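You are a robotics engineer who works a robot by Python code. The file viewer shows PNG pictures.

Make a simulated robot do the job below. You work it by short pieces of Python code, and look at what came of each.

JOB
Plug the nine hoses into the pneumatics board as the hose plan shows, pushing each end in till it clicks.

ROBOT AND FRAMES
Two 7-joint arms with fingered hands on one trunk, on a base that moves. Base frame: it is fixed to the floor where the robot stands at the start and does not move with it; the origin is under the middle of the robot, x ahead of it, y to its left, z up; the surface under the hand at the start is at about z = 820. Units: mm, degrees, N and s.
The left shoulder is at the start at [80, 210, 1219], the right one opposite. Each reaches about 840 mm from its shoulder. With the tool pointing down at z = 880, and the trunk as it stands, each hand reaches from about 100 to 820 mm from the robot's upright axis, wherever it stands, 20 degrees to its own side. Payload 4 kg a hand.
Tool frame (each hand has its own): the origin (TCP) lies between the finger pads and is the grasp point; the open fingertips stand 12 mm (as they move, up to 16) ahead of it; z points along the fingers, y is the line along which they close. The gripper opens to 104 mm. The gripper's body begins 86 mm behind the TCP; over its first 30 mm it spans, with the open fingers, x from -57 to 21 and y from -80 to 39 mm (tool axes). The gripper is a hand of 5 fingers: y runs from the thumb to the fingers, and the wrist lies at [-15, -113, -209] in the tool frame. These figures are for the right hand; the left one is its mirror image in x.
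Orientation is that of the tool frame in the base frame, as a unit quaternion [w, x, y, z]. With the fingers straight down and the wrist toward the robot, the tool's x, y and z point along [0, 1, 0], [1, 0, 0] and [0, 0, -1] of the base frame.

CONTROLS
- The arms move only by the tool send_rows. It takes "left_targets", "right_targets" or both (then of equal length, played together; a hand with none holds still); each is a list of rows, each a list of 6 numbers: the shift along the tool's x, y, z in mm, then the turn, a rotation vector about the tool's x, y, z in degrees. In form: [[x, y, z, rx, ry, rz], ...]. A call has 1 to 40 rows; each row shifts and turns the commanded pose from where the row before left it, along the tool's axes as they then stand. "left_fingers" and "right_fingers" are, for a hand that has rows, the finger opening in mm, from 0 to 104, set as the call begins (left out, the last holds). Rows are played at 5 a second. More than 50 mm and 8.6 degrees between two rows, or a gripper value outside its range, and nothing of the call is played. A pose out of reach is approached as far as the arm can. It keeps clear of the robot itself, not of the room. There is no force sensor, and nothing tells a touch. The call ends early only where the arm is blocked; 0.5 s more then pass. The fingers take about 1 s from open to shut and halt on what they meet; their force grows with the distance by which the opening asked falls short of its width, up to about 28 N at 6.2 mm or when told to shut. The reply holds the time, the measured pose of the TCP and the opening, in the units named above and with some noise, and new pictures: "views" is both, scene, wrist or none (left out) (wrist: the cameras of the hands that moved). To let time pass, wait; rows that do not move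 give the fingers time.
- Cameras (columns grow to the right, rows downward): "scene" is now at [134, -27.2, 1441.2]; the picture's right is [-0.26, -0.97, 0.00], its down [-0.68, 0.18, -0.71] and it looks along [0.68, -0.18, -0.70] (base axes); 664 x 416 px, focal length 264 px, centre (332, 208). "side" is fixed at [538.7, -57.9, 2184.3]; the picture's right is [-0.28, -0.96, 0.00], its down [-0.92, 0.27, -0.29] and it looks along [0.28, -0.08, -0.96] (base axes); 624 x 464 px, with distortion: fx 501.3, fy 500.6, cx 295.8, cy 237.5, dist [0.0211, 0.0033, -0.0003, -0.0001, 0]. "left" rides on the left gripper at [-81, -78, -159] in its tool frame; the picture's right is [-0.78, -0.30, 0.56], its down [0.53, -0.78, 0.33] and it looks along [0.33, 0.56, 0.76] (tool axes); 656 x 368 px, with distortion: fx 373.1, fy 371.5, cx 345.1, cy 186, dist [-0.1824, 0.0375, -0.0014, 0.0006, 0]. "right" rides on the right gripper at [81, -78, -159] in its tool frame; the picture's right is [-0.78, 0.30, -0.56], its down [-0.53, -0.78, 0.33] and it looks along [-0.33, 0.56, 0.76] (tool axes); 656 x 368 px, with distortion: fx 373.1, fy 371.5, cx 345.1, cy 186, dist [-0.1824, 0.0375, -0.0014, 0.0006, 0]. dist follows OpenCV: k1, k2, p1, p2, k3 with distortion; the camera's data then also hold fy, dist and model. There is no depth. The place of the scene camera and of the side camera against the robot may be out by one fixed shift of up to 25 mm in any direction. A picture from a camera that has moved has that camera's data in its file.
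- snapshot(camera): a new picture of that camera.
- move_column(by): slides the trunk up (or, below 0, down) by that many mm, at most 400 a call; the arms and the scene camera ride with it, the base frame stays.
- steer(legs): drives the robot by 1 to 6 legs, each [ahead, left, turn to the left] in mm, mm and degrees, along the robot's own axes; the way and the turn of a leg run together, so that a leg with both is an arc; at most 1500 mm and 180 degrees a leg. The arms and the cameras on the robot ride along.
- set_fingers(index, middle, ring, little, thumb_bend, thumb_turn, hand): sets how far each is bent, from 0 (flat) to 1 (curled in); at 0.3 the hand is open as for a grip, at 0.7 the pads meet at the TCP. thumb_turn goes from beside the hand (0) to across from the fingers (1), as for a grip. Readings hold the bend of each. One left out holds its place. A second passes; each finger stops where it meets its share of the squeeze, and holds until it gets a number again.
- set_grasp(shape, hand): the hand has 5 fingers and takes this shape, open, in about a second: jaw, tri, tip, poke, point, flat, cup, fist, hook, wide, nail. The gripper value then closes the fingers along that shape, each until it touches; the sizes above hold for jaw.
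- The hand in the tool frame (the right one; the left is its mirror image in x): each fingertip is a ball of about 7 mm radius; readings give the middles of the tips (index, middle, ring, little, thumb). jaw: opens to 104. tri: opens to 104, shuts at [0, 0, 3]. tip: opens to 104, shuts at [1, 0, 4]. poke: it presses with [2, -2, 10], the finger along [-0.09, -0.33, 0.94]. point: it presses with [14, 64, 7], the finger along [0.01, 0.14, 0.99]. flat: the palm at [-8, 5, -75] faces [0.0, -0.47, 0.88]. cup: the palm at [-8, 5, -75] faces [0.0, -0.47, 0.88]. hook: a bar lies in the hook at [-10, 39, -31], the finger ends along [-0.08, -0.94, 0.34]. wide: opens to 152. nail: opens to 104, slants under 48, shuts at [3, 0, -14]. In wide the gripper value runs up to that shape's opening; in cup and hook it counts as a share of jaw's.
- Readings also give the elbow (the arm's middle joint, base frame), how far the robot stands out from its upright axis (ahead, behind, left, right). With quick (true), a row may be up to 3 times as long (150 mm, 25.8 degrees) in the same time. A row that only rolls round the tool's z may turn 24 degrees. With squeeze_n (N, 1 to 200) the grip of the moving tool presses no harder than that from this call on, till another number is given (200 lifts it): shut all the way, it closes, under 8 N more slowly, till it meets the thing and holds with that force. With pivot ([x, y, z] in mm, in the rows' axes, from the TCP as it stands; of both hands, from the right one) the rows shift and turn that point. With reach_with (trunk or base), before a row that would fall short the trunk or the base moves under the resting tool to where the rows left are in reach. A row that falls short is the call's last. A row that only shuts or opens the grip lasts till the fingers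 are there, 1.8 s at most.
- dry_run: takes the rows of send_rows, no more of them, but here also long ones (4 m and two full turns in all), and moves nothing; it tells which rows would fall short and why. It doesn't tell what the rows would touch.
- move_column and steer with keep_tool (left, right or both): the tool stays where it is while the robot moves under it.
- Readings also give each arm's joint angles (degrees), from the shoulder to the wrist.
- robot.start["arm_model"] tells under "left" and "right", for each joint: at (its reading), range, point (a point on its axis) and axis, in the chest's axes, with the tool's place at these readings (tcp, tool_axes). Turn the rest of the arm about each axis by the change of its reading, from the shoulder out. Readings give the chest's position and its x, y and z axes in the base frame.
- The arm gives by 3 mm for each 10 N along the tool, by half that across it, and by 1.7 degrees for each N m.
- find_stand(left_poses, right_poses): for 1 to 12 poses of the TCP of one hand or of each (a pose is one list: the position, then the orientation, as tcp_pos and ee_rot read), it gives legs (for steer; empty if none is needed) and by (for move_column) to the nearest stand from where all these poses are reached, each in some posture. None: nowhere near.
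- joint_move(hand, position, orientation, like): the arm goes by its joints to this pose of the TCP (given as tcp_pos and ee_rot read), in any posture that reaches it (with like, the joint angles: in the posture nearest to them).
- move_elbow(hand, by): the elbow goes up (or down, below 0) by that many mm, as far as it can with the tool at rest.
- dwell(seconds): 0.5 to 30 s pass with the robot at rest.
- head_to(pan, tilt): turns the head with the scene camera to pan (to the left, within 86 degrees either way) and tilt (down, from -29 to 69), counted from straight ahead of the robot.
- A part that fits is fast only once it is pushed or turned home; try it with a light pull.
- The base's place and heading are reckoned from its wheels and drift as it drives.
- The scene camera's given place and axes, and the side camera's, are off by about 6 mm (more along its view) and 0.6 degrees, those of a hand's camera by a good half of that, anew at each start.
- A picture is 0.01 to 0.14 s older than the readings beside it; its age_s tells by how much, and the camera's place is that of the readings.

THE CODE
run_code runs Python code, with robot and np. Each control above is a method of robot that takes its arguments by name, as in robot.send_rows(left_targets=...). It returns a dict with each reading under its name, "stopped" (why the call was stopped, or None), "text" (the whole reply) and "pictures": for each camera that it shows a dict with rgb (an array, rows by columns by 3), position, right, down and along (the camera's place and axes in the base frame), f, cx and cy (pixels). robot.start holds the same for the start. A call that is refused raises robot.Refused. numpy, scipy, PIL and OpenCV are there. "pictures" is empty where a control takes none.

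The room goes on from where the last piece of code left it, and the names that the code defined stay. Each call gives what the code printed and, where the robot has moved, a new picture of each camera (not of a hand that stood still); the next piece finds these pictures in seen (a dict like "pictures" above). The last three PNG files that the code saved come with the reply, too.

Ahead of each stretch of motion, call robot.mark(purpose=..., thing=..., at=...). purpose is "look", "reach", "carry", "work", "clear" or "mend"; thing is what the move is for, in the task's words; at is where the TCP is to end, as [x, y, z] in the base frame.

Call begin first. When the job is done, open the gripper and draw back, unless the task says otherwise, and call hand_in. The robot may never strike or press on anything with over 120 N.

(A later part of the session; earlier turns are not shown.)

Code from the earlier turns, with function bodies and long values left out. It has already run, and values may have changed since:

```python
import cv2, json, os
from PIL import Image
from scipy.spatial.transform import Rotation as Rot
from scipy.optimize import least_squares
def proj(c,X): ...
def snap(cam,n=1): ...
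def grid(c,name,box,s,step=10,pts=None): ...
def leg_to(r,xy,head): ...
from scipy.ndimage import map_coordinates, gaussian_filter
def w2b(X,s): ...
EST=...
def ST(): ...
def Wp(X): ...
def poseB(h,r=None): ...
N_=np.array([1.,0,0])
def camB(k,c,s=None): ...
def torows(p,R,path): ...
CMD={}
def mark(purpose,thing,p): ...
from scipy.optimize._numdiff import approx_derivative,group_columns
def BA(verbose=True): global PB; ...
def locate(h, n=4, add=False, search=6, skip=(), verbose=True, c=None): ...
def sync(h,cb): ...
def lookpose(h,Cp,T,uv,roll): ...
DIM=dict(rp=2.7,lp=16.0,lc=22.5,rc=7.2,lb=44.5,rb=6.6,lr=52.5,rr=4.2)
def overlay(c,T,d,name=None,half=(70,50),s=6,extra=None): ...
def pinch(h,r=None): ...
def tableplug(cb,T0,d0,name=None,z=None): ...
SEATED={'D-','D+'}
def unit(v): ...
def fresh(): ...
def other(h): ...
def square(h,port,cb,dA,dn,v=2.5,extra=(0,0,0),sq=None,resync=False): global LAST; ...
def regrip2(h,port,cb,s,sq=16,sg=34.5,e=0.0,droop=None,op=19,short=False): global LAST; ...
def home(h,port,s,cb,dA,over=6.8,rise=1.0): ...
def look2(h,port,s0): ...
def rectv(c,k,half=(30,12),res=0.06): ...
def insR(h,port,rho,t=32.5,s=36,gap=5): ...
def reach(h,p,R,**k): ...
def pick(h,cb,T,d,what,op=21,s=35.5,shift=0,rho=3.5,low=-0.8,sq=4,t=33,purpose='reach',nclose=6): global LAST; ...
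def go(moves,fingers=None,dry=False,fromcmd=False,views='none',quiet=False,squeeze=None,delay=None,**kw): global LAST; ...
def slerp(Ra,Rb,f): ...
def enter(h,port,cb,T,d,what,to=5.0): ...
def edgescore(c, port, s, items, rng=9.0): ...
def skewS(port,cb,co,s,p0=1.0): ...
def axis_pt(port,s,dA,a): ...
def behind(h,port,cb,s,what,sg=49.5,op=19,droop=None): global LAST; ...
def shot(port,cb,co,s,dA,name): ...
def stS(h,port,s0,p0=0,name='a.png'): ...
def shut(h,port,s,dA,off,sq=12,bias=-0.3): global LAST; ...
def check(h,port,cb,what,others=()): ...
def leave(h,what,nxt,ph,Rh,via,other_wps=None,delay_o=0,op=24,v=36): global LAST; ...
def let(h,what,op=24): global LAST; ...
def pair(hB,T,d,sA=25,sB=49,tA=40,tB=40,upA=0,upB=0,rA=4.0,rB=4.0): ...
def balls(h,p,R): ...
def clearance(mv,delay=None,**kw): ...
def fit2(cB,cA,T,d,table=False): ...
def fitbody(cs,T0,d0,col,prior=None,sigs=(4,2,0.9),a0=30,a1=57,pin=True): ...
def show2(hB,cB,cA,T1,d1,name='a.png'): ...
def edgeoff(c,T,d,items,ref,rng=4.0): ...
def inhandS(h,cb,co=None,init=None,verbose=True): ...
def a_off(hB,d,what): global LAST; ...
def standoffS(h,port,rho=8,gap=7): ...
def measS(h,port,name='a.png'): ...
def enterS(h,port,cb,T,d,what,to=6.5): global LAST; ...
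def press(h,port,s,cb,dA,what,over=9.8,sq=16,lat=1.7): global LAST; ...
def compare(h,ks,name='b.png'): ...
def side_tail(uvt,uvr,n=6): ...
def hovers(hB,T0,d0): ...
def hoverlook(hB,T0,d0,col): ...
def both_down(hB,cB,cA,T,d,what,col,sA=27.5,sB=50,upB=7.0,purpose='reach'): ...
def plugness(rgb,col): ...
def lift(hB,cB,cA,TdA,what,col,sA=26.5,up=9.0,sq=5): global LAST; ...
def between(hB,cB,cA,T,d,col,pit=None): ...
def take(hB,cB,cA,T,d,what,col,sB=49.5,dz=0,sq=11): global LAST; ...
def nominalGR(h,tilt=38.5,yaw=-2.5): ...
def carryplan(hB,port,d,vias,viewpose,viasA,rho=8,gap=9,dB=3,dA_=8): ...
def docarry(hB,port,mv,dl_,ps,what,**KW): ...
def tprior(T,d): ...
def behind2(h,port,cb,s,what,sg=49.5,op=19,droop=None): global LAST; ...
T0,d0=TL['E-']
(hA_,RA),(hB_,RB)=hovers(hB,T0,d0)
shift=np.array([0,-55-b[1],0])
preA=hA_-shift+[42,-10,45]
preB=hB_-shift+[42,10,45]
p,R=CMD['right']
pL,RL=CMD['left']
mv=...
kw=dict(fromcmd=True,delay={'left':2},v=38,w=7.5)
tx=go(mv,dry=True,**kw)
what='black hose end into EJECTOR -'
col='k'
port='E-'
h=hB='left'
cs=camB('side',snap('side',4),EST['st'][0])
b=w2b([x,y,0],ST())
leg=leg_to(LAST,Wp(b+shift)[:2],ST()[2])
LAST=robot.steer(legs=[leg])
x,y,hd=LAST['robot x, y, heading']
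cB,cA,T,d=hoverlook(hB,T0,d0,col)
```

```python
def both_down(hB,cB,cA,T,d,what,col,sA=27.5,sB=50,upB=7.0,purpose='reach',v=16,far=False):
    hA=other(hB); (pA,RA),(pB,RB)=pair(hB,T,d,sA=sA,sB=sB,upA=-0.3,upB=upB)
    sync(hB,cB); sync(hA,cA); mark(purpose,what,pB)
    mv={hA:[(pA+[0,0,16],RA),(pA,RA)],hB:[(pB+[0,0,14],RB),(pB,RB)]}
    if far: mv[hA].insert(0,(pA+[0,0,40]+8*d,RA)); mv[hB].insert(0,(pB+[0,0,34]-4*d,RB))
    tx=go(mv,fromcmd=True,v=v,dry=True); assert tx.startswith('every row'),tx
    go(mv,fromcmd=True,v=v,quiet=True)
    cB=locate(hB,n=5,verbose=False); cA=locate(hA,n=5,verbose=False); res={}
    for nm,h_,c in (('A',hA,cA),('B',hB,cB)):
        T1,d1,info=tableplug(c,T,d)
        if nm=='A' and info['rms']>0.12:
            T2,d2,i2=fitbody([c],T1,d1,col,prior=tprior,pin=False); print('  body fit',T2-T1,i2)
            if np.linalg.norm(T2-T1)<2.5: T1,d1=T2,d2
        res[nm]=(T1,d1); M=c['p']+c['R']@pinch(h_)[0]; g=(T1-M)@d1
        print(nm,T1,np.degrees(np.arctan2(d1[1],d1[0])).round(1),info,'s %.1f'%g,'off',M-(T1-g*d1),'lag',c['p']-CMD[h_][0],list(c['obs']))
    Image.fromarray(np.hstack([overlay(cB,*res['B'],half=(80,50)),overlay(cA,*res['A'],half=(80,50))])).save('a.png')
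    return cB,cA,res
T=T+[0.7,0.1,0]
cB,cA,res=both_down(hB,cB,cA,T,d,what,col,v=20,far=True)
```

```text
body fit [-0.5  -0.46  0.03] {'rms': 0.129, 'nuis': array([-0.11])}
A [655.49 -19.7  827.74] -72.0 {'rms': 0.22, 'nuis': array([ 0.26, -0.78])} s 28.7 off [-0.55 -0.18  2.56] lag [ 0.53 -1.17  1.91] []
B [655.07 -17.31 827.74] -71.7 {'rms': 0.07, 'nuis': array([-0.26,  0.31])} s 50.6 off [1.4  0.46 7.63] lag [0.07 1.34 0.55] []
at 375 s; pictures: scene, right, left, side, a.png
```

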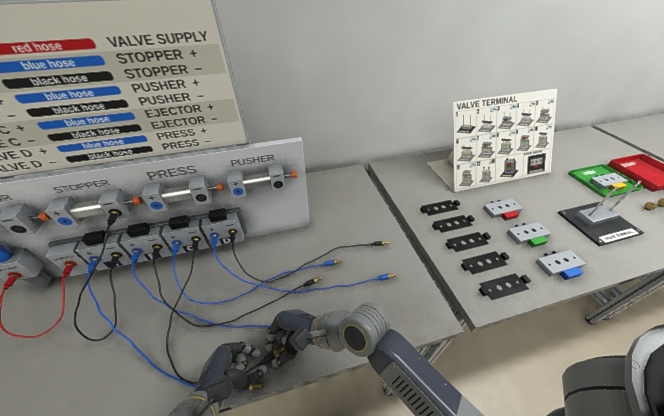

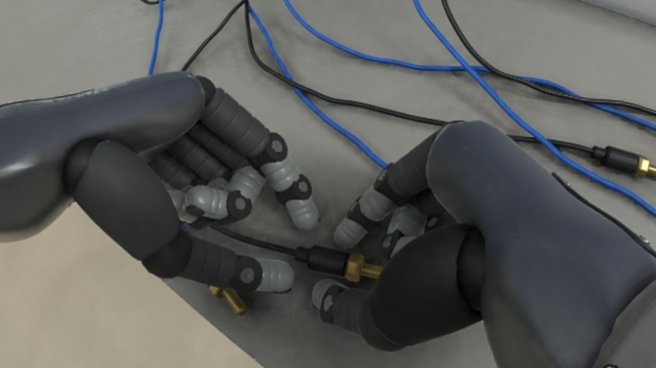

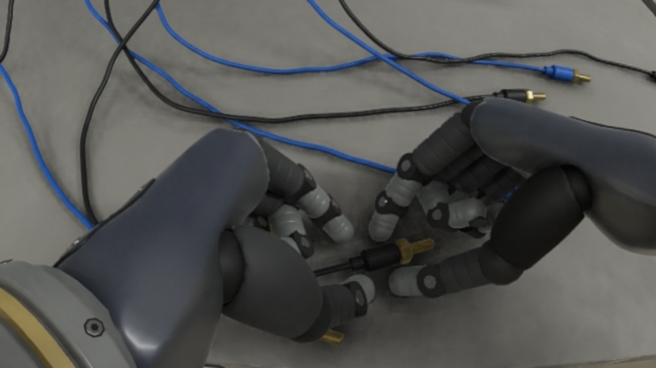

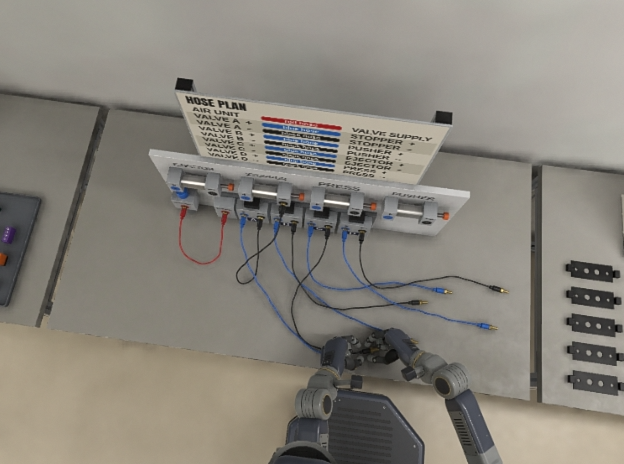

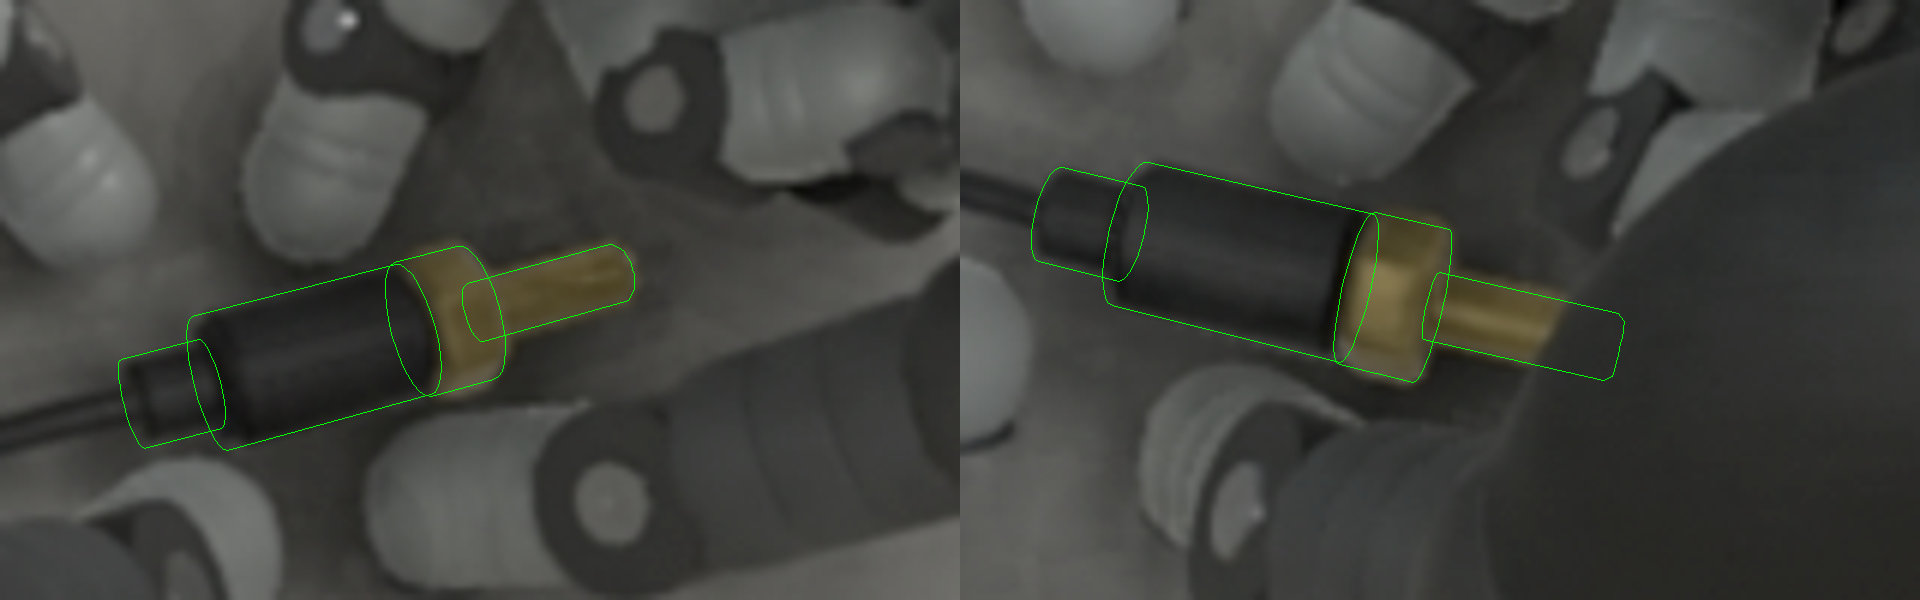

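```python
def rad(a):
    return np.select([a<DIM['lp'],a<DIM['lc'],a<DIM['lb'],a<DIM['lr']],[DIM['rp'],DIM['rc'],DIM['rb'],DIM['rr']],2.0)
def tex(c,T,d,a0=-1.5,a1=53.5,mg=1.0):
    X=[]
    for a in np.arange(a0,a1,0.5):
        r=float(rad(np.array(a))); C=T-a*d; e=unit(np.cross(d,C-c['position'])); v=np.cross(d,e); v*=np.sign(v@(c['position']-C))
        b=np.arange(-r-mg,r+mg+.01,0.5); X.append(C+b[:,None]*e+np.sqrt(np.maximum(r*r-b*b,0))[:,None]*v)
    return np.vstack(X)
def feat(c,sig):
    f=c['rgb'].astype(np.float32); f=np.dstack([f.mean(-1),(f[...,0]-f[...,2])*1.2,(f[...,0]-f[...,1])*0.8]); return cv2.GaussianBlur(f,(0,0),sig)
def samp(f,uv): return np.stack([map_coordinates(f[...,j],[uv[:,1],uv[:,0]],order=1,mode='nearest') for j in range(3)],1)
def moved(ref,now,dM,g=26.5,sdz=0.5,fix=None):
    # ref: [(camera,T,d)] on the table; now: cameras after the lift; dM: travel of the lifting pinch
    def mot(x,T,d):
        C=T-g*d; e=unit(np.cross(d,[0,0,1.])); Rm=(Rot.from_rotvec(np.radians(x[3])*np.array([0,0,1.]))*Rot.from_rotvec(np.radians(x[4])*e)).as_matrix()
        return (lambda X:(X-C)@Rm.T+C+x[:3]),Rm
    x=np.r_[dM,0,0 if fix is None else fix,np.ones(len(ref))]
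    XS=[tex(c,T,d,a0=-1.5 if i==0 else 11.5) for i,(c,T,d) in enumerate(ref)]
    for sig in (3,1.6,0.7):
        R0=[samp(feat(c,sig),proj(c,X)) for (c,T,d),X in zip(ref,XS)]; F=[feat(c,sig) for c in now]
        def res(x):
            r=[((samp(F[i],proj(now[i],mot(x,T,d)[0](XS[i])))-x[5+i]*R0[i])/5).ravel() for i,(c,T,d) in enumerate(ref)]
            return np.concatenate(r+[np.full(400,(x[2]-dM[2])/sdz/4),np.full(400,0 if fix is None else (x[4]-fix)*3)])
        s=least_squares(res,x,jac=lambda x:approx_derivative(res,x,method='2-point',abs_step=np.r_[[0.04]*3,0.1,0.1,[0.002]*len(ref)]),max_nfev=25,loss='cauchy',f_scale=1.0); x=s.x
    out=[]
    for c,T,d in ref: f,Rm=mot(x,T,d); out.append((f(T[None])[0],Rm@d))
    return out,x,s.cost
def lift2(hB,cB,cA,res,what,col,sA=26.5,up=9.0,sq=5):
    global LAST,REF
    hA=other(hB); cB=locate(hB,n=8,verbose=False); cA=locate(hA,n=8,verbose=False)
    T,d=res['A']; p,R=CMD[hA]; M0=cA['p']+cA['R']@pinch(hA)[0]; off=(T-sA*d-M0)*[1,1,0]; off=off*(np.linalg.norm(off)>1.0)
    REF=dict(ref=[(cB,)+tuple(res['B']),(cA,)+tuple(res['A'])],M0=M0,C0=T-sA*d)
    q=p+off; lag=cA['p']-p; top=q+lag*[0.5,0.5,1]+[0,0,up+0.6]
    path=[(q+[0,0,1.0],R)]+[(q,R)]*5+[(q+(top-q)*f,R) for f in (0.3,0.7,1.0)]
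    mark('reach',what,top)
    LAST=robot.send_rows(views='none',squeeze_n=sq,**{hA+'_targets':torows(p,R,path),hA+'_fingers':0}); CMD[hA]=path[-1]
    print('A gap',round(pinch(hA)[2],1),'t',LAST['t'])
    if pinch(hA)[2]<21.5: raise RuntimeError('A missed')
    return after(hB)
def after(hB,name='b.png'):
    hA=other(hB); cB=locate(hB,n=8,verbose=False); cA=locate(hA,n=8,verbose=False)
    MA=cA['p']+cA['R']@pinch(hA)[0]; dM=np.r_[(MA-REF['C0'])[:2],(MA-REF['M0'])[2]]
    out,x,cost=moved(REF['ref'],[cB,cA],dM); print('pinch travel',dM,'plug motion',x,'cost',round(cost))
    T,d=out[0]; MB=cB['p']+cB['R']@pinch(hB)[0]; print('B to go',T-49.5*d-MB,'B gap %.1f'%pinch(hB)[2],'lagB',cB['p']-CMD[hB][0])
    Image.fromarray(np.hstack([overlay(c,*o,half=(80,50)) for c,o in zip((cB,cA),out)])).save(name)
    return cB,cA,T,d
cB,cA,T,d=lift2(hB,cB,cA,res,what,col)
T9,d9=between(hB,cB,cA,T,d,col); print('old way: B to go',T9-49.5*d9-(cB['p']+cB['R']@pinch(hB)[0]))
cB,cA,T,d=after(hB)
```

```text
A gap 25.4 t 378.2
pinch travel [1.81 0.48 8.05] plug motion [ 0.92 -1.9   9.29 -0.95  1.66  0.88  0.9 ] cost 2736
B to go [-0.03 -3.42  1.11] B gap 36.0 lagB [0.33 1.48 0.43]
[656.57 -20.22 836.35] -70.0 2.0 {'rms': 0.189, 'nuis': array([1.82])}
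A s 27.1 off [1.8  0.76 2.94] lag [ 0.68 -0.33 -1.16] gap 25.4
B s 53.8 off [2.71 1.02 0.8 ] lag [0.33 1.48 0.43] gap 36.0
old way: B to go [-1.23 -5.07 -0.65]
pinch travel [1.81 0.48 8.05] plug motion [ 0.9  -1.9   9.32 -0.93  1.56  0.93  0.92] cost 2849
B to go [-0.05 -3.43  1.19] B gap 36.0 lagB [0.33 1.48 0.43]
at 378 s; pictures: scene, right, side, b.png
```

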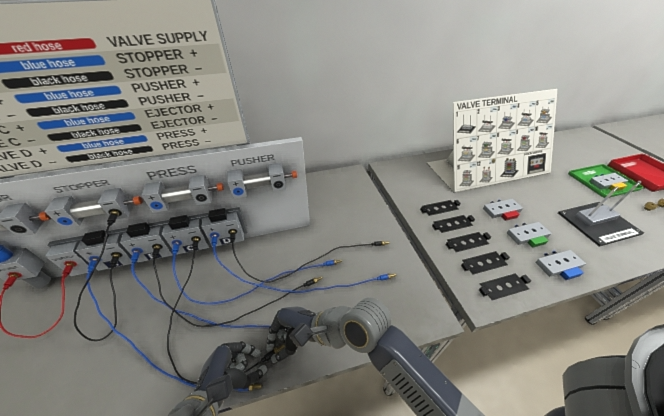

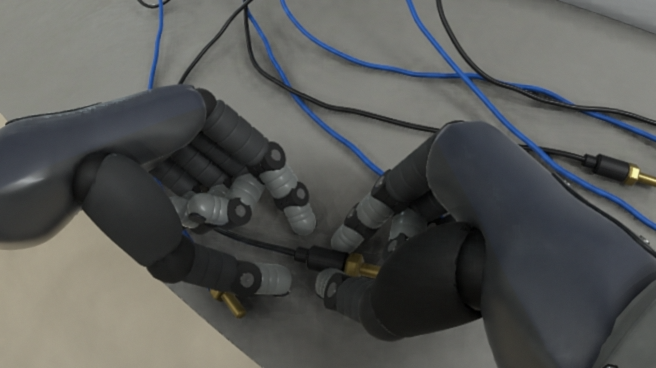

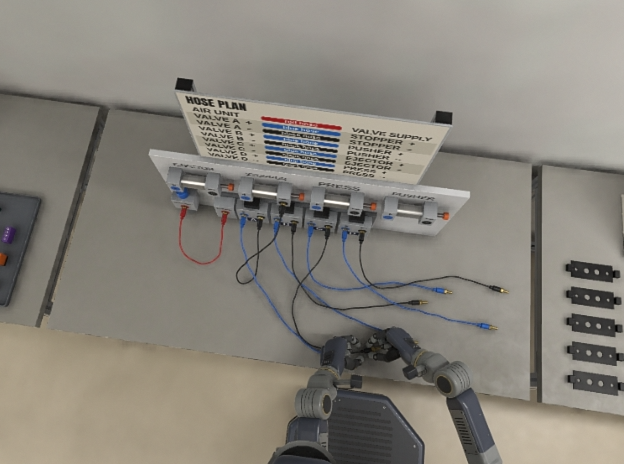

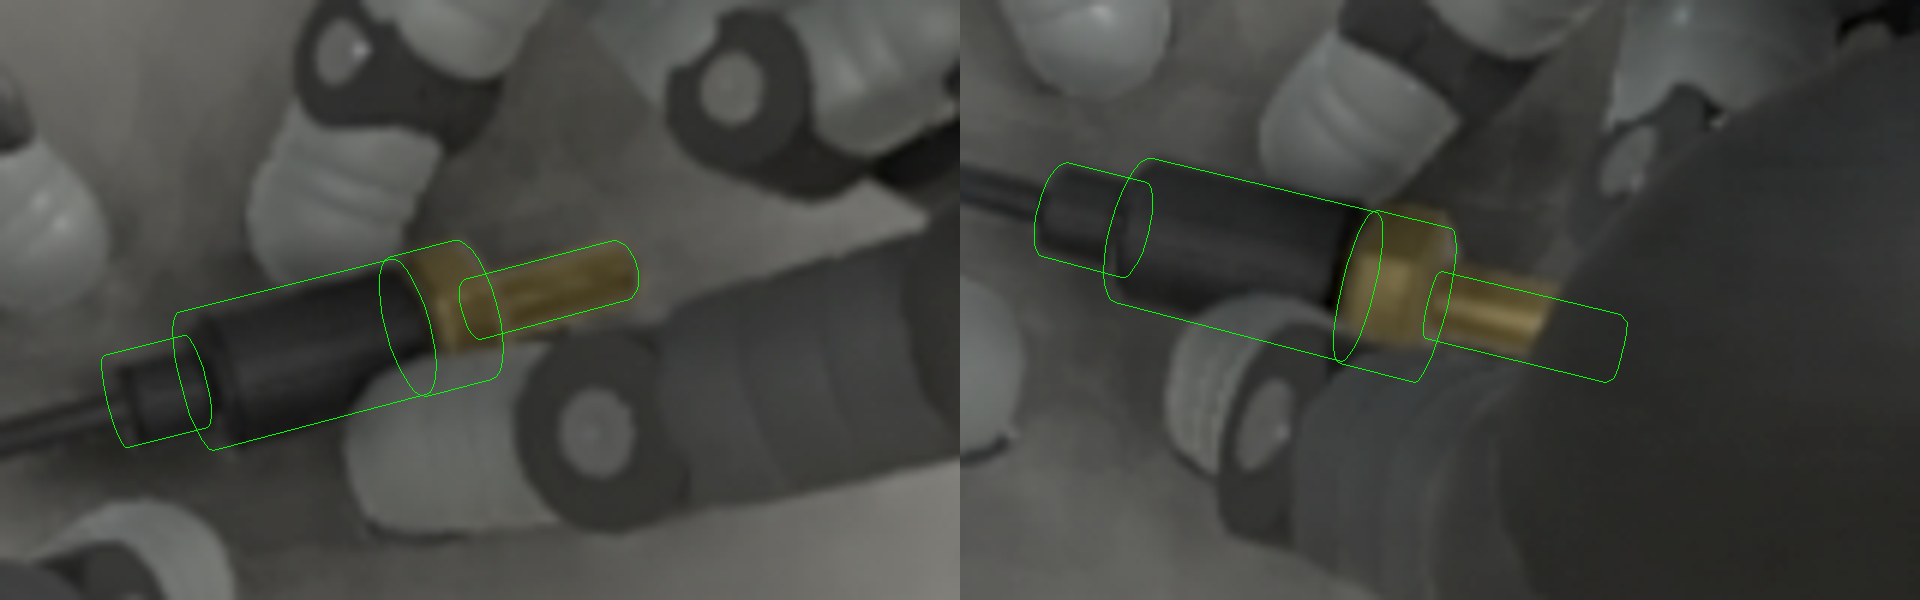

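```python
def take2(hB,cB,T,d,sB=49.5,dz=-0.2,sq=11):
    global LAST
    off=T-sB*d+[0,0,dz]-(cB['p']+cB['R']@pinch(hB)[0]); print('B move',off); p,R=CMD[hB]; q=p+off*(1+0.2/max(np.linalg.norm(off),1))
    if np.linalg.norm(off)>6: raise RuntimeError('B far off')
    LAST=robot.send_rows(views='none',squeeze_n=sq,**{hB+'_targets':torows(p,R,[(q,R)]*4),hB+'_fingers':0}); CMD[hB]=(q,R)
    print(LAST[hB+'_fingertips'][0],LAST[hB+'_fingertips'][4],LAST['t'])
    return after(hB,'a.png')
cB,cA,T,d=take2(hB,cB,T,d)
view=lookpose('right',PB[port]+(-220,-320,125),PB[port]-25*N_,(190,130),10); print(view)
mv,dl_,ps=carryplan(hB,port,d,[((690,140,930),0.25),((750,330,1010),0.65),((810,435,1040),0.95)],view,[((700,-10,960),0.35),((790,110,1050),0.8)],rho=8,dB=2,dA_=5)
KW=dict(v=40,w=7.5,ramp=2.5)
clearance(mv,dl_,**KW); print(go(mv,fromcmd=True,delay=dl_,dry=True,**KW)[:200])
for hh in mv: print(hh,[reach(hh,*w) for w in mv[hh]])
```

```text
B move [-0.05 -3.43  0.99]
[-1.4, 3.6, 3.3] [-0.4, -7.6, 1.9] 379.5
pinch travel [1.42 0.1  8.01] plug motion [-0.24 -6.81  7.84 -4.05 16.58  0.67  0.7 ] cost 8130
B to go [ 1.82 -4.26 -8.75] B gap 11.3 lagB [0.68 1.09 0.71]
(array([ 871.23,  214.04, 1054.92]), array([[-0.64,  0.74,  0.2 ],
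       [ 0.65,  0.39,  0.66],
       [ 0.41,  0.55, -0.73]]))
rows 20 hand gap [3, 3, 3, 7, 23, 50, 74, 100, 129, 159, 182, 192, 198, 203, 206, 202, 186, 173, 162, 156, 157] 
  board gap [234, 234, 234, 234, 234, 234, 233, 229, 218, 200, 181, 162, 143, 125, 105, 84, 62, 42, 29, 23, 23]
every row is in reach
left fingertips at the last pose, as now bent (base frame): [[1012.0, 37.0, 1037.0], [972.0, 52.0, 1073.0], [955.0, 56.0, 1070.0], [942.0, 60.0, 1069.0], [1006.0, 29.0, 1038.0]]

left [20, 14, 20, 23, 30, 33, 34]
right [34, 30, 49, 65]
at 380 s; pictures: scene, left, side, a.png
```

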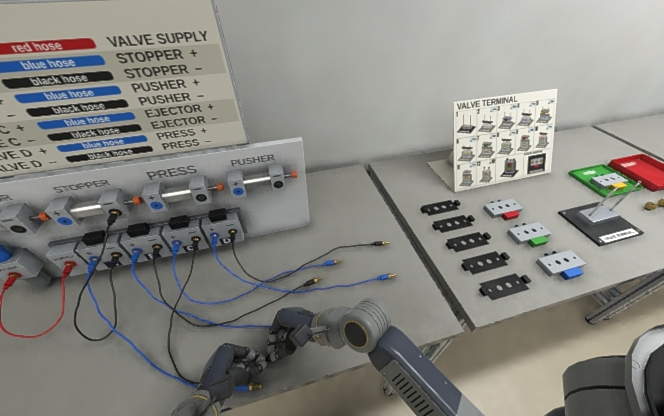

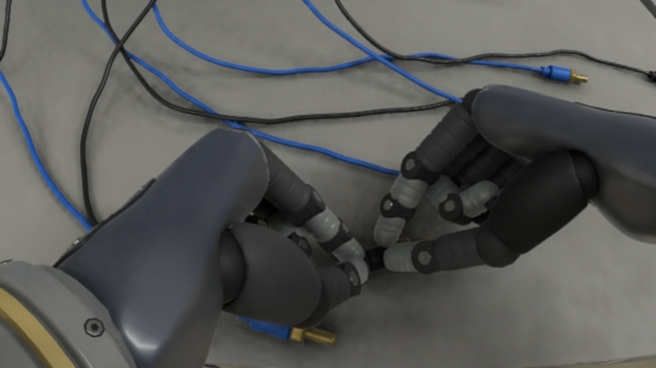

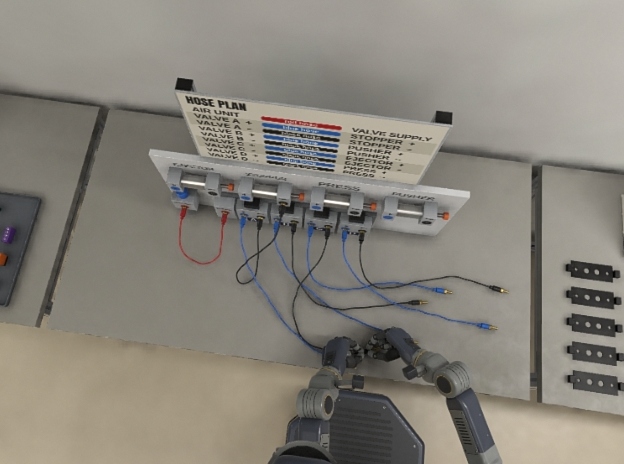

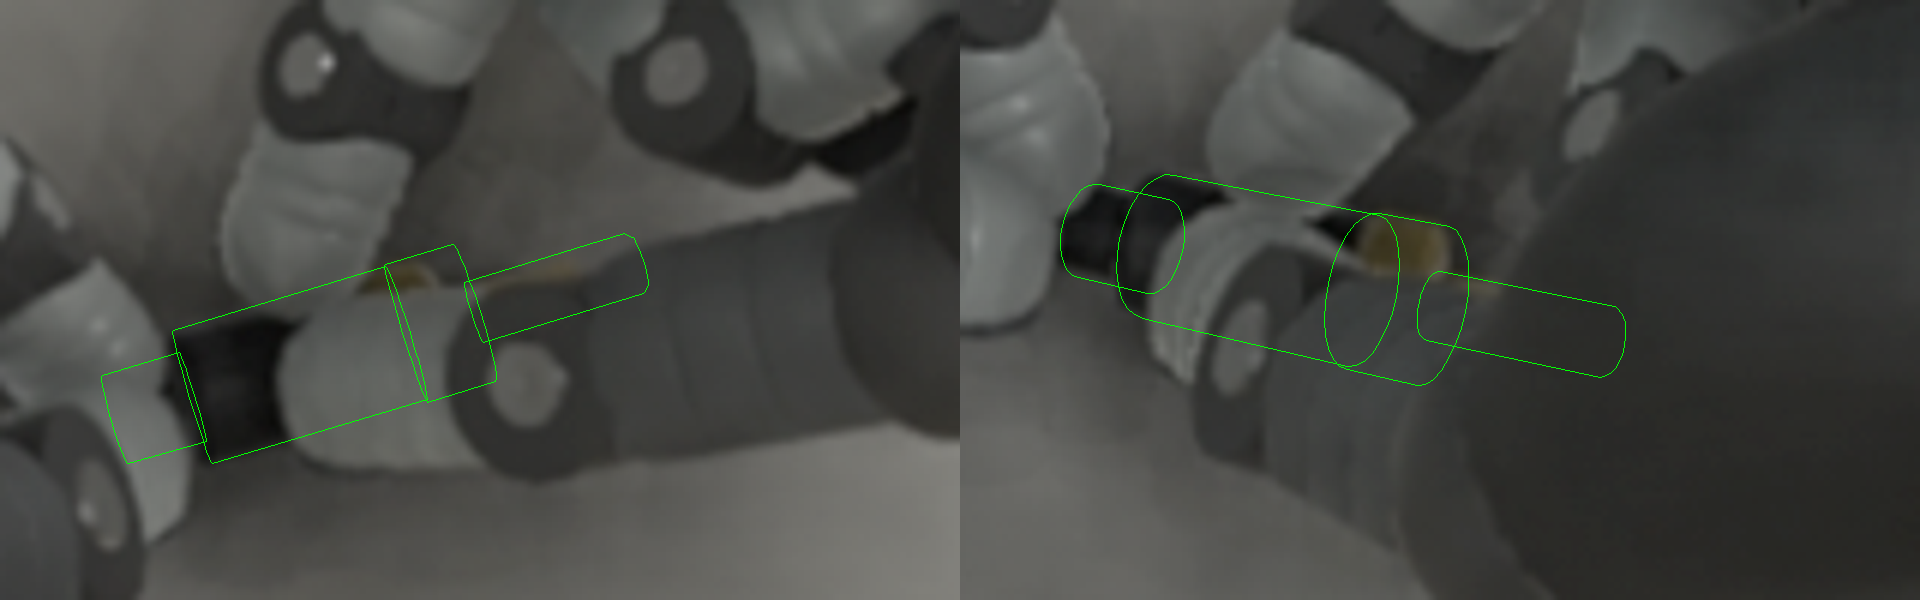

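```python
print(pinch('right')[2])
dd=unit(res['B'][1]*[1,1,0]); pA_,RA=CMD['right']; pB_,RB=CMD['left']
qA=pA_+[0,0,-11.3]+3*dd-np.array([1.0,0,0]); qB=pB_+[0,0,-2.2]+2.5*dd
mark('mend',what,qB)
rA=torows(pA_,RA,[(pA_,RA),(pA_+(qA-pA_)*0.1,RA),(pA_+(qA-pA_)*0.6,RA),(qA,RA)]); rB=torows(pB_,RB,[(pB_,RB),(pB_,RB),(pB_+(qB-pB_)*0.5,RB),(qB,RB)])
LAST=robot.send_rows(views='none',right_targets=rA,left_targets=rB,left_fingers=21,right_fingers=21); CMD['right']=(qA,RA); CMD['left']=(qB,RB)
def ontable(hB,T,d,col):
    hA=other(hB); cB=locate(hB,n=5,verbose=False); cA=locate(hA,n=5,verbose=False); res={}
    for nm,h_,c in (('B',hB,cB),('A',hA,cA)):
        T1,d1,info=tableplug(c,T,d)
        if nm=='A' and info['rms']>0.12:
            T2,d2,i2=fitbody([c],T1,d1,col,prior=tprior,pin=False); print('  body fit',T2-T1,i2)
            if np.linalg.norm(T2-T1)<2.5: T1,d1=T2,d2
        res[nm]=(T1,d1); M=c['p']+c['R']@pinch(h_)[0]; g=(T1-M)@d1; T,d=T1,d1
        print(nm,T1,np.degrees(np.arctan2(d1[1],d1[0])).round(1),info,'s %.1f'%g,'off',M-(T1-g*d1),'lag',c['p']-CMD[h_][0],list(c['obs']))
    Image.fromarray(np.hstack([overlay(cB,*res['B'],half=(80,50)),overlay(cA,*res['A'],half=(80,50))])).save('a.png')
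    return cB,cA,res
cB,cA,res=ontable(hB,res['B'][0]+4*dd,dd,col)
```

```text
19.725364381932216
B [656.02 -23.76 827.74] -71.9 {'rms': 0.071, 'nuis': array([-0.26,  0.31])} s 50.3 off [-0.19 -0.06  7.76] lag [-0.12  0.78  2.24] []
  body fit [-0.54 -0.63  0.03] {'rms': 0.134, 'nuis': array([-0.15])}
A [656.03 -23.98 827.74] -72.0 {'rms': 0.224, 'nuis': array([ 0.38, -0.83])} s 27.9 off [1.38 0.45 2.35] lag [0.92 0.15 1.9 ] []
at 382 s; pictures: scene, right, left, side, a.png
```

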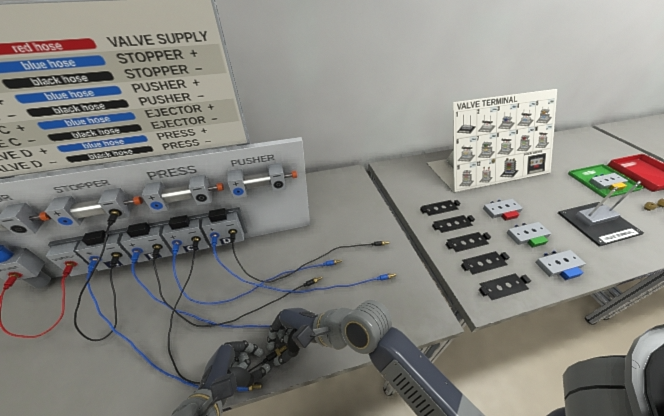

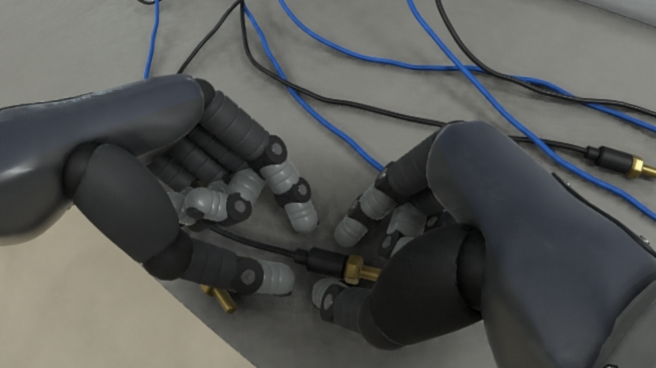

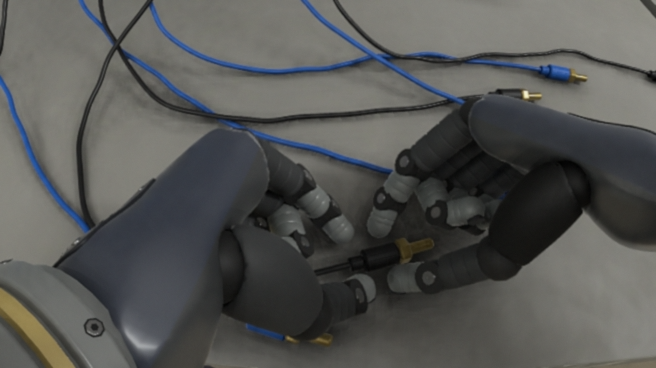

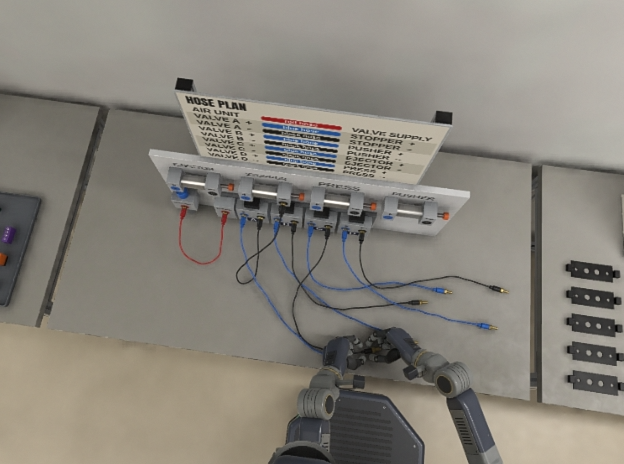

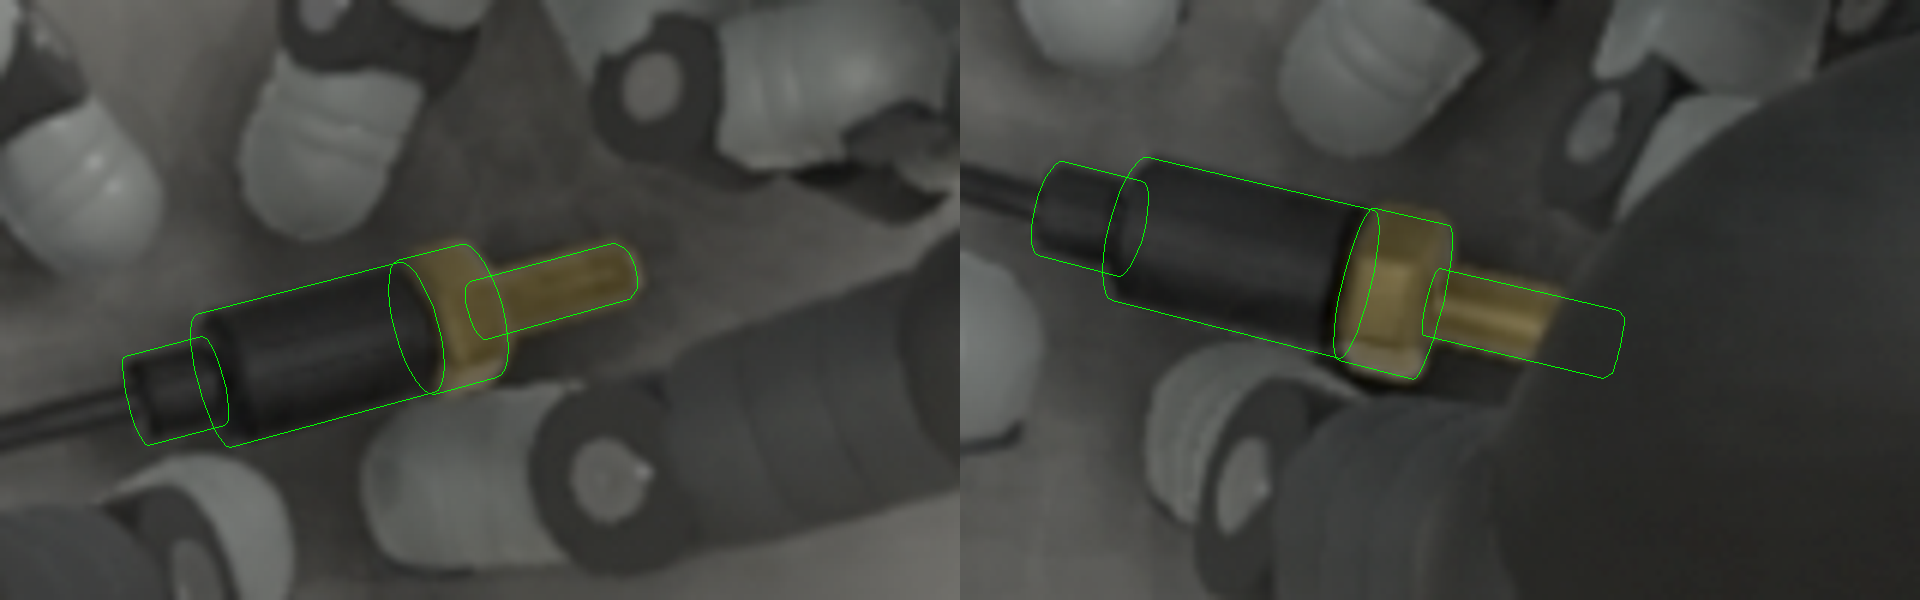

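```python
cB,cA,T,d=lift2(hB,cB,cA,res,what,col,sA=27.5,up=11.0)
AFT=(cB,cA)
MA=cA['p']+cA['R']@pinch('right')[0]; dM=np.r_[(MA-REF['C0'])[:2],(MA-REF['M0'])[2]]; MB=cB['p']+cB['R']@pinch(hB)[0]
for fx in (-3,0,3,6,9):
    out,x,cost=moved(REF['ref'],[cB,cA],dM,fix=fx); print(fx,x,round(cost),out[0][0]-49.5*out[0][1]-MB)
for i in (0,):
    out,x,cost=moved(REF['ref'][:1],[cB],dM,sdz=0.05); print('B only',x,round(cost),out[0][0]-49.5*out[0][1]-MB)
```

```text
A gap 24.5 t 383.8
pinch travel [-0.51 -0.11 10.14] plug motion [-0.78 -0.74 10.05  0.81  0.88  0.93  0.91] cost 2501
B to go [-1.04 -1.49  1.96] B gap 35.3 lagB [0.25 0.75 2.22]
-3 [-0.98 -0.41 10.29  2.16 -2.99  0.94  0.91] 2615 [-1.73 -1.37  3.76]
0 [-0.84 -0.67 10.15  1.1   0.    0.94  0.91] 2508 [-1.21 -1.46  2.41]
3 [-0.65 -0.9   9.91  0.13  2.99  0.93  0.9 ] 2544 [-0.64 -1.6   0.98]
6 [-0.49 -1.22  9.79 -0.79  5.99  0.92  0.9 ] 2676 [-0.1  -1.89 -0.34]
9 [-0.33 -1.55  9.68 -1.71  8.99  0.93  0.89] 2819 [ 0.46 -2.26 -1.64]
B only [-1.1  -0.81 10.14  1.3   0.55  0.94] 1341 [-1.54 -1.63  2.18]
at 384 s; pictures: scene, right, side, b.png
```

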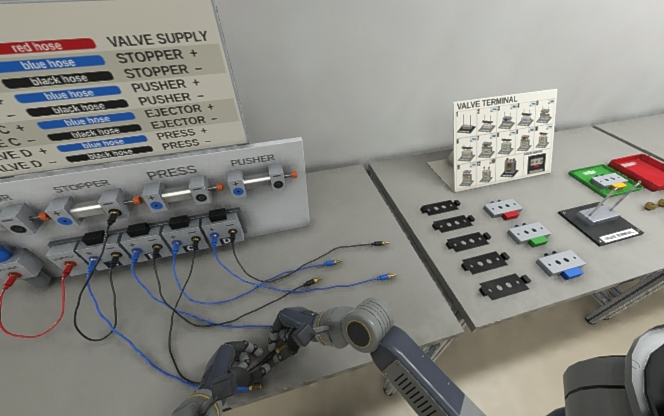

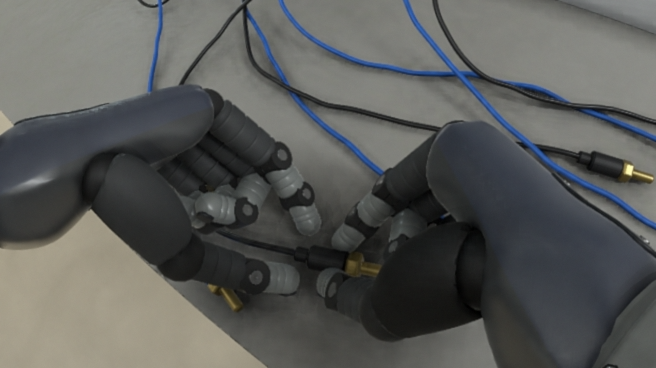

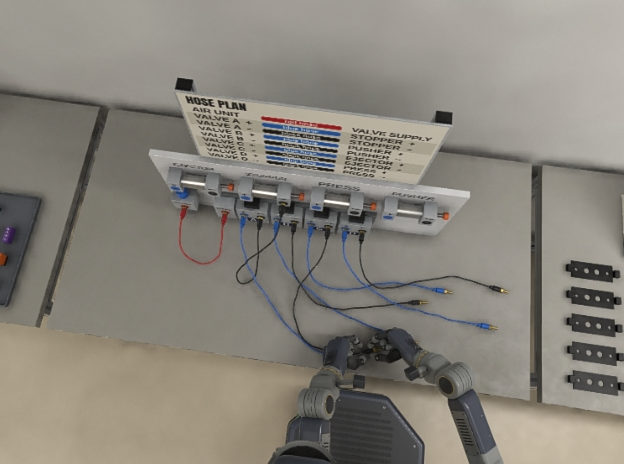

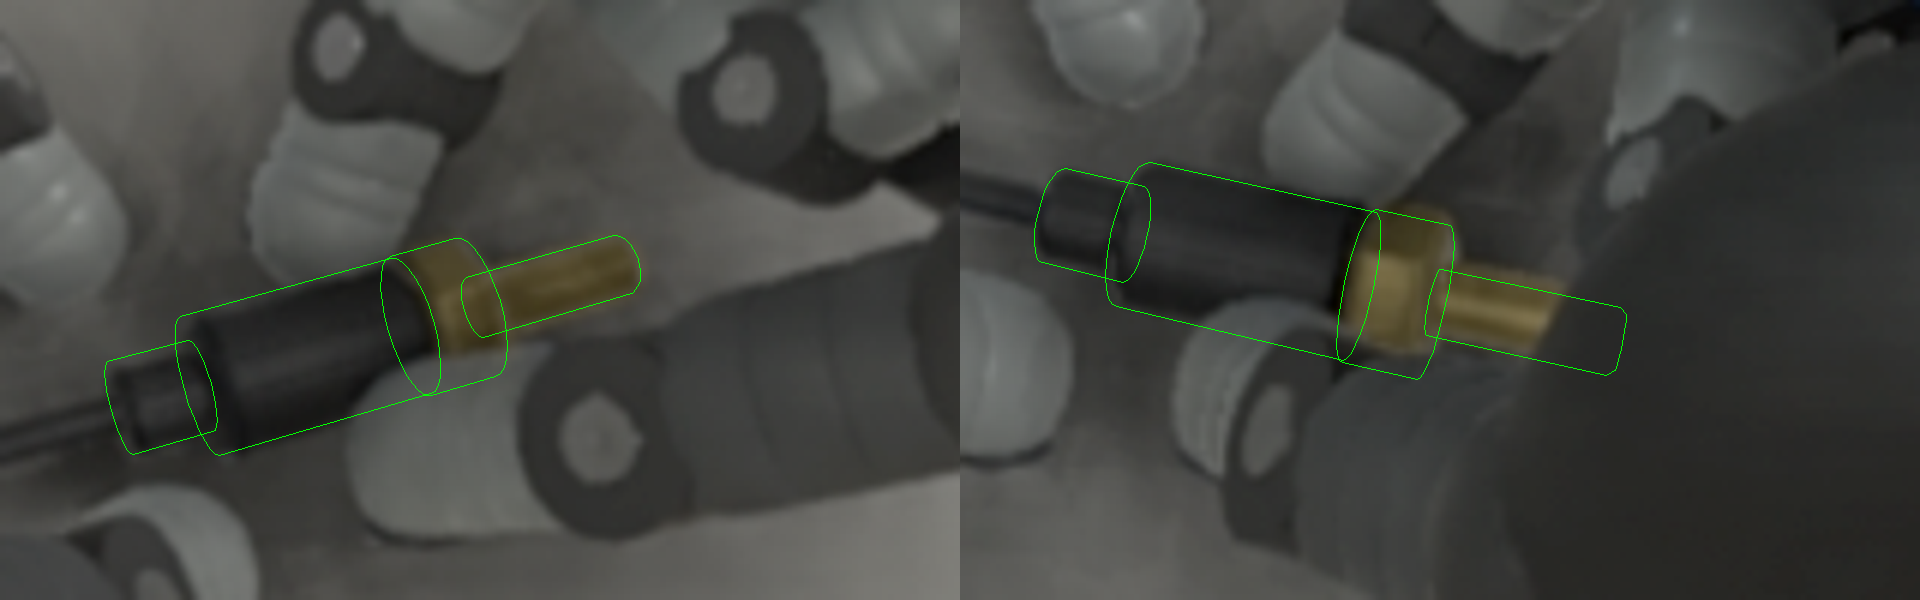

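```python
cB,cA,T,d=take2(hB,cB,T,d,sB=49.8,dz=-0.9)
```

```text
B move [-1.13 -1.21  1.06]
[-1.8, 10.4, 4.2] [-0.8, -8.2, 3.1] 385.1
pinch travel [0.19 0.81 9.97] plug motion [ 0.14  1.11  7.75 -3.62  0.4   0.88  0.93] cost 3600
B to go [ 0.67  1.59 -0.63] B gap 18.7 lagB [0.11 1.29 0.68]
at 385 s; pictures: scene, left, side, a.png
```

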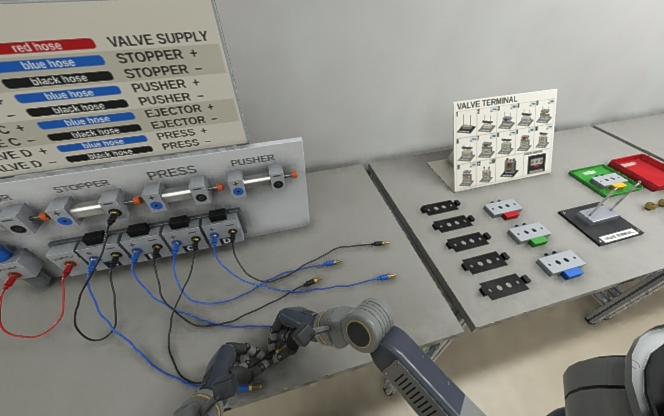

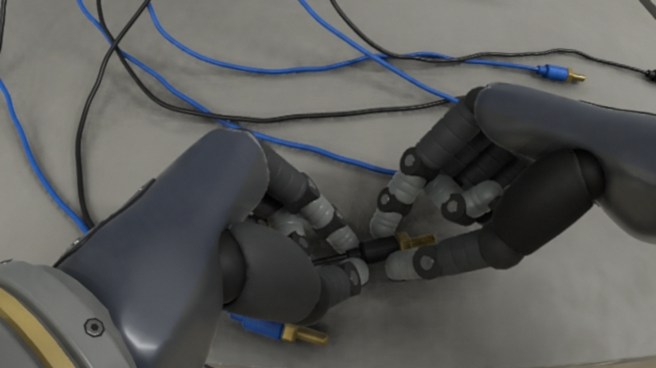

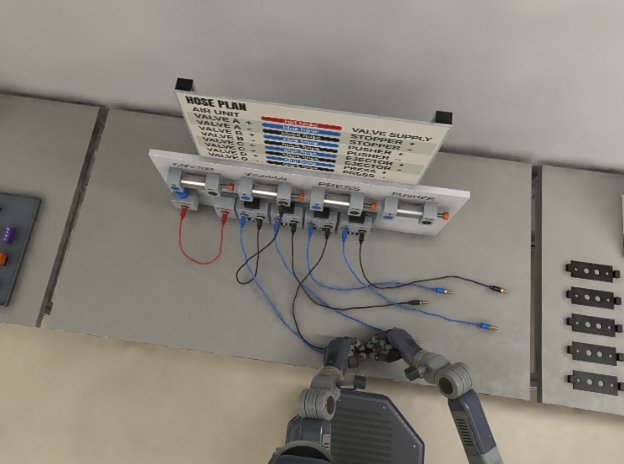

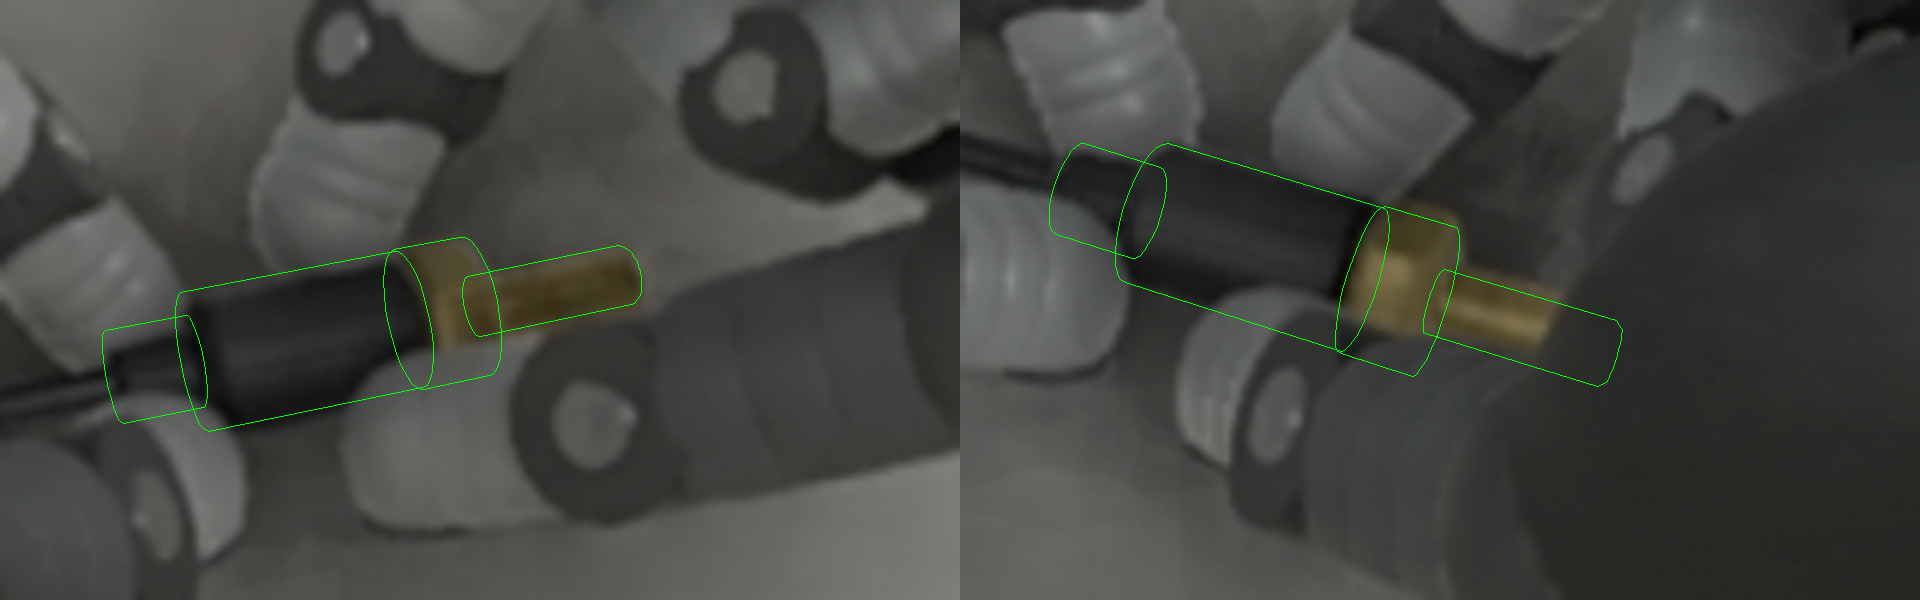

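```python
mv,dl_,ps=carryplan(hB,port,d,[((690,140,930),0.25),((750,330,1010),0.65),((810,435,1040),0.95)],view,[((700,-10,960),0.35),((790,110,1050),0.8)],rho=8,dB=2,dA_=5)
clearance(mv,dl_,**KW); tx=go(mv,fromcmd=True,delay=dl_,dry=True,**KW); assert tx.startswith('every row'),tx
cb,T,d=docarry(hB,port,mv,dl_,ps,what,**KW)
```

```text
rows 20 hand gap [3, 3, 3, 6, 21, 48, 73, 100, 129, 158, 180, 190, 196, 201, 205, 201, 186, 173, 162, 156, 157] 
  board gap [235, 235, 235, 235, 235, 235, 234, 230, 219, 200, 181, 162, 143, 124, 105, 84, 61, 42, 29, 23, 23]
Traceback (most recent call last):
  File "code158", line 3, in docarry
    cb=locate(hB,n=5,verbose=False); T,d=inhandS(hB,cb); return measS(hB,port)
  File "code16", line 71, in locate
    f=find_port(cb,PB[nm],pcol(nm),search,e1=-L_)
  File "code10", line 16, in find_port
    F=cv2.GaussianBlur(feat(im,col),(0,0),1.5); n=F.shape[0]; m=(n-1)/2
                       ~~~~^^^^^^^^
  File "code195", line 10, in feat
    f=c['rgb'].astype(np.float32); f=np.dstack([f.mean(-1),(f[...,0]-f[...,2])*1.2,(f[...,0]-f[...,1])*0.8]); return cv2.GaussianBlur(f,(0,0),sig)
      ~^^^^^^^
IndexError: only integers, slices (`:`), ellipsis (`...`), numpy.newaxis (`None`) and integer or boolean arrays are valid indices
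at 391 s; pictures: scene, right, left, side
```

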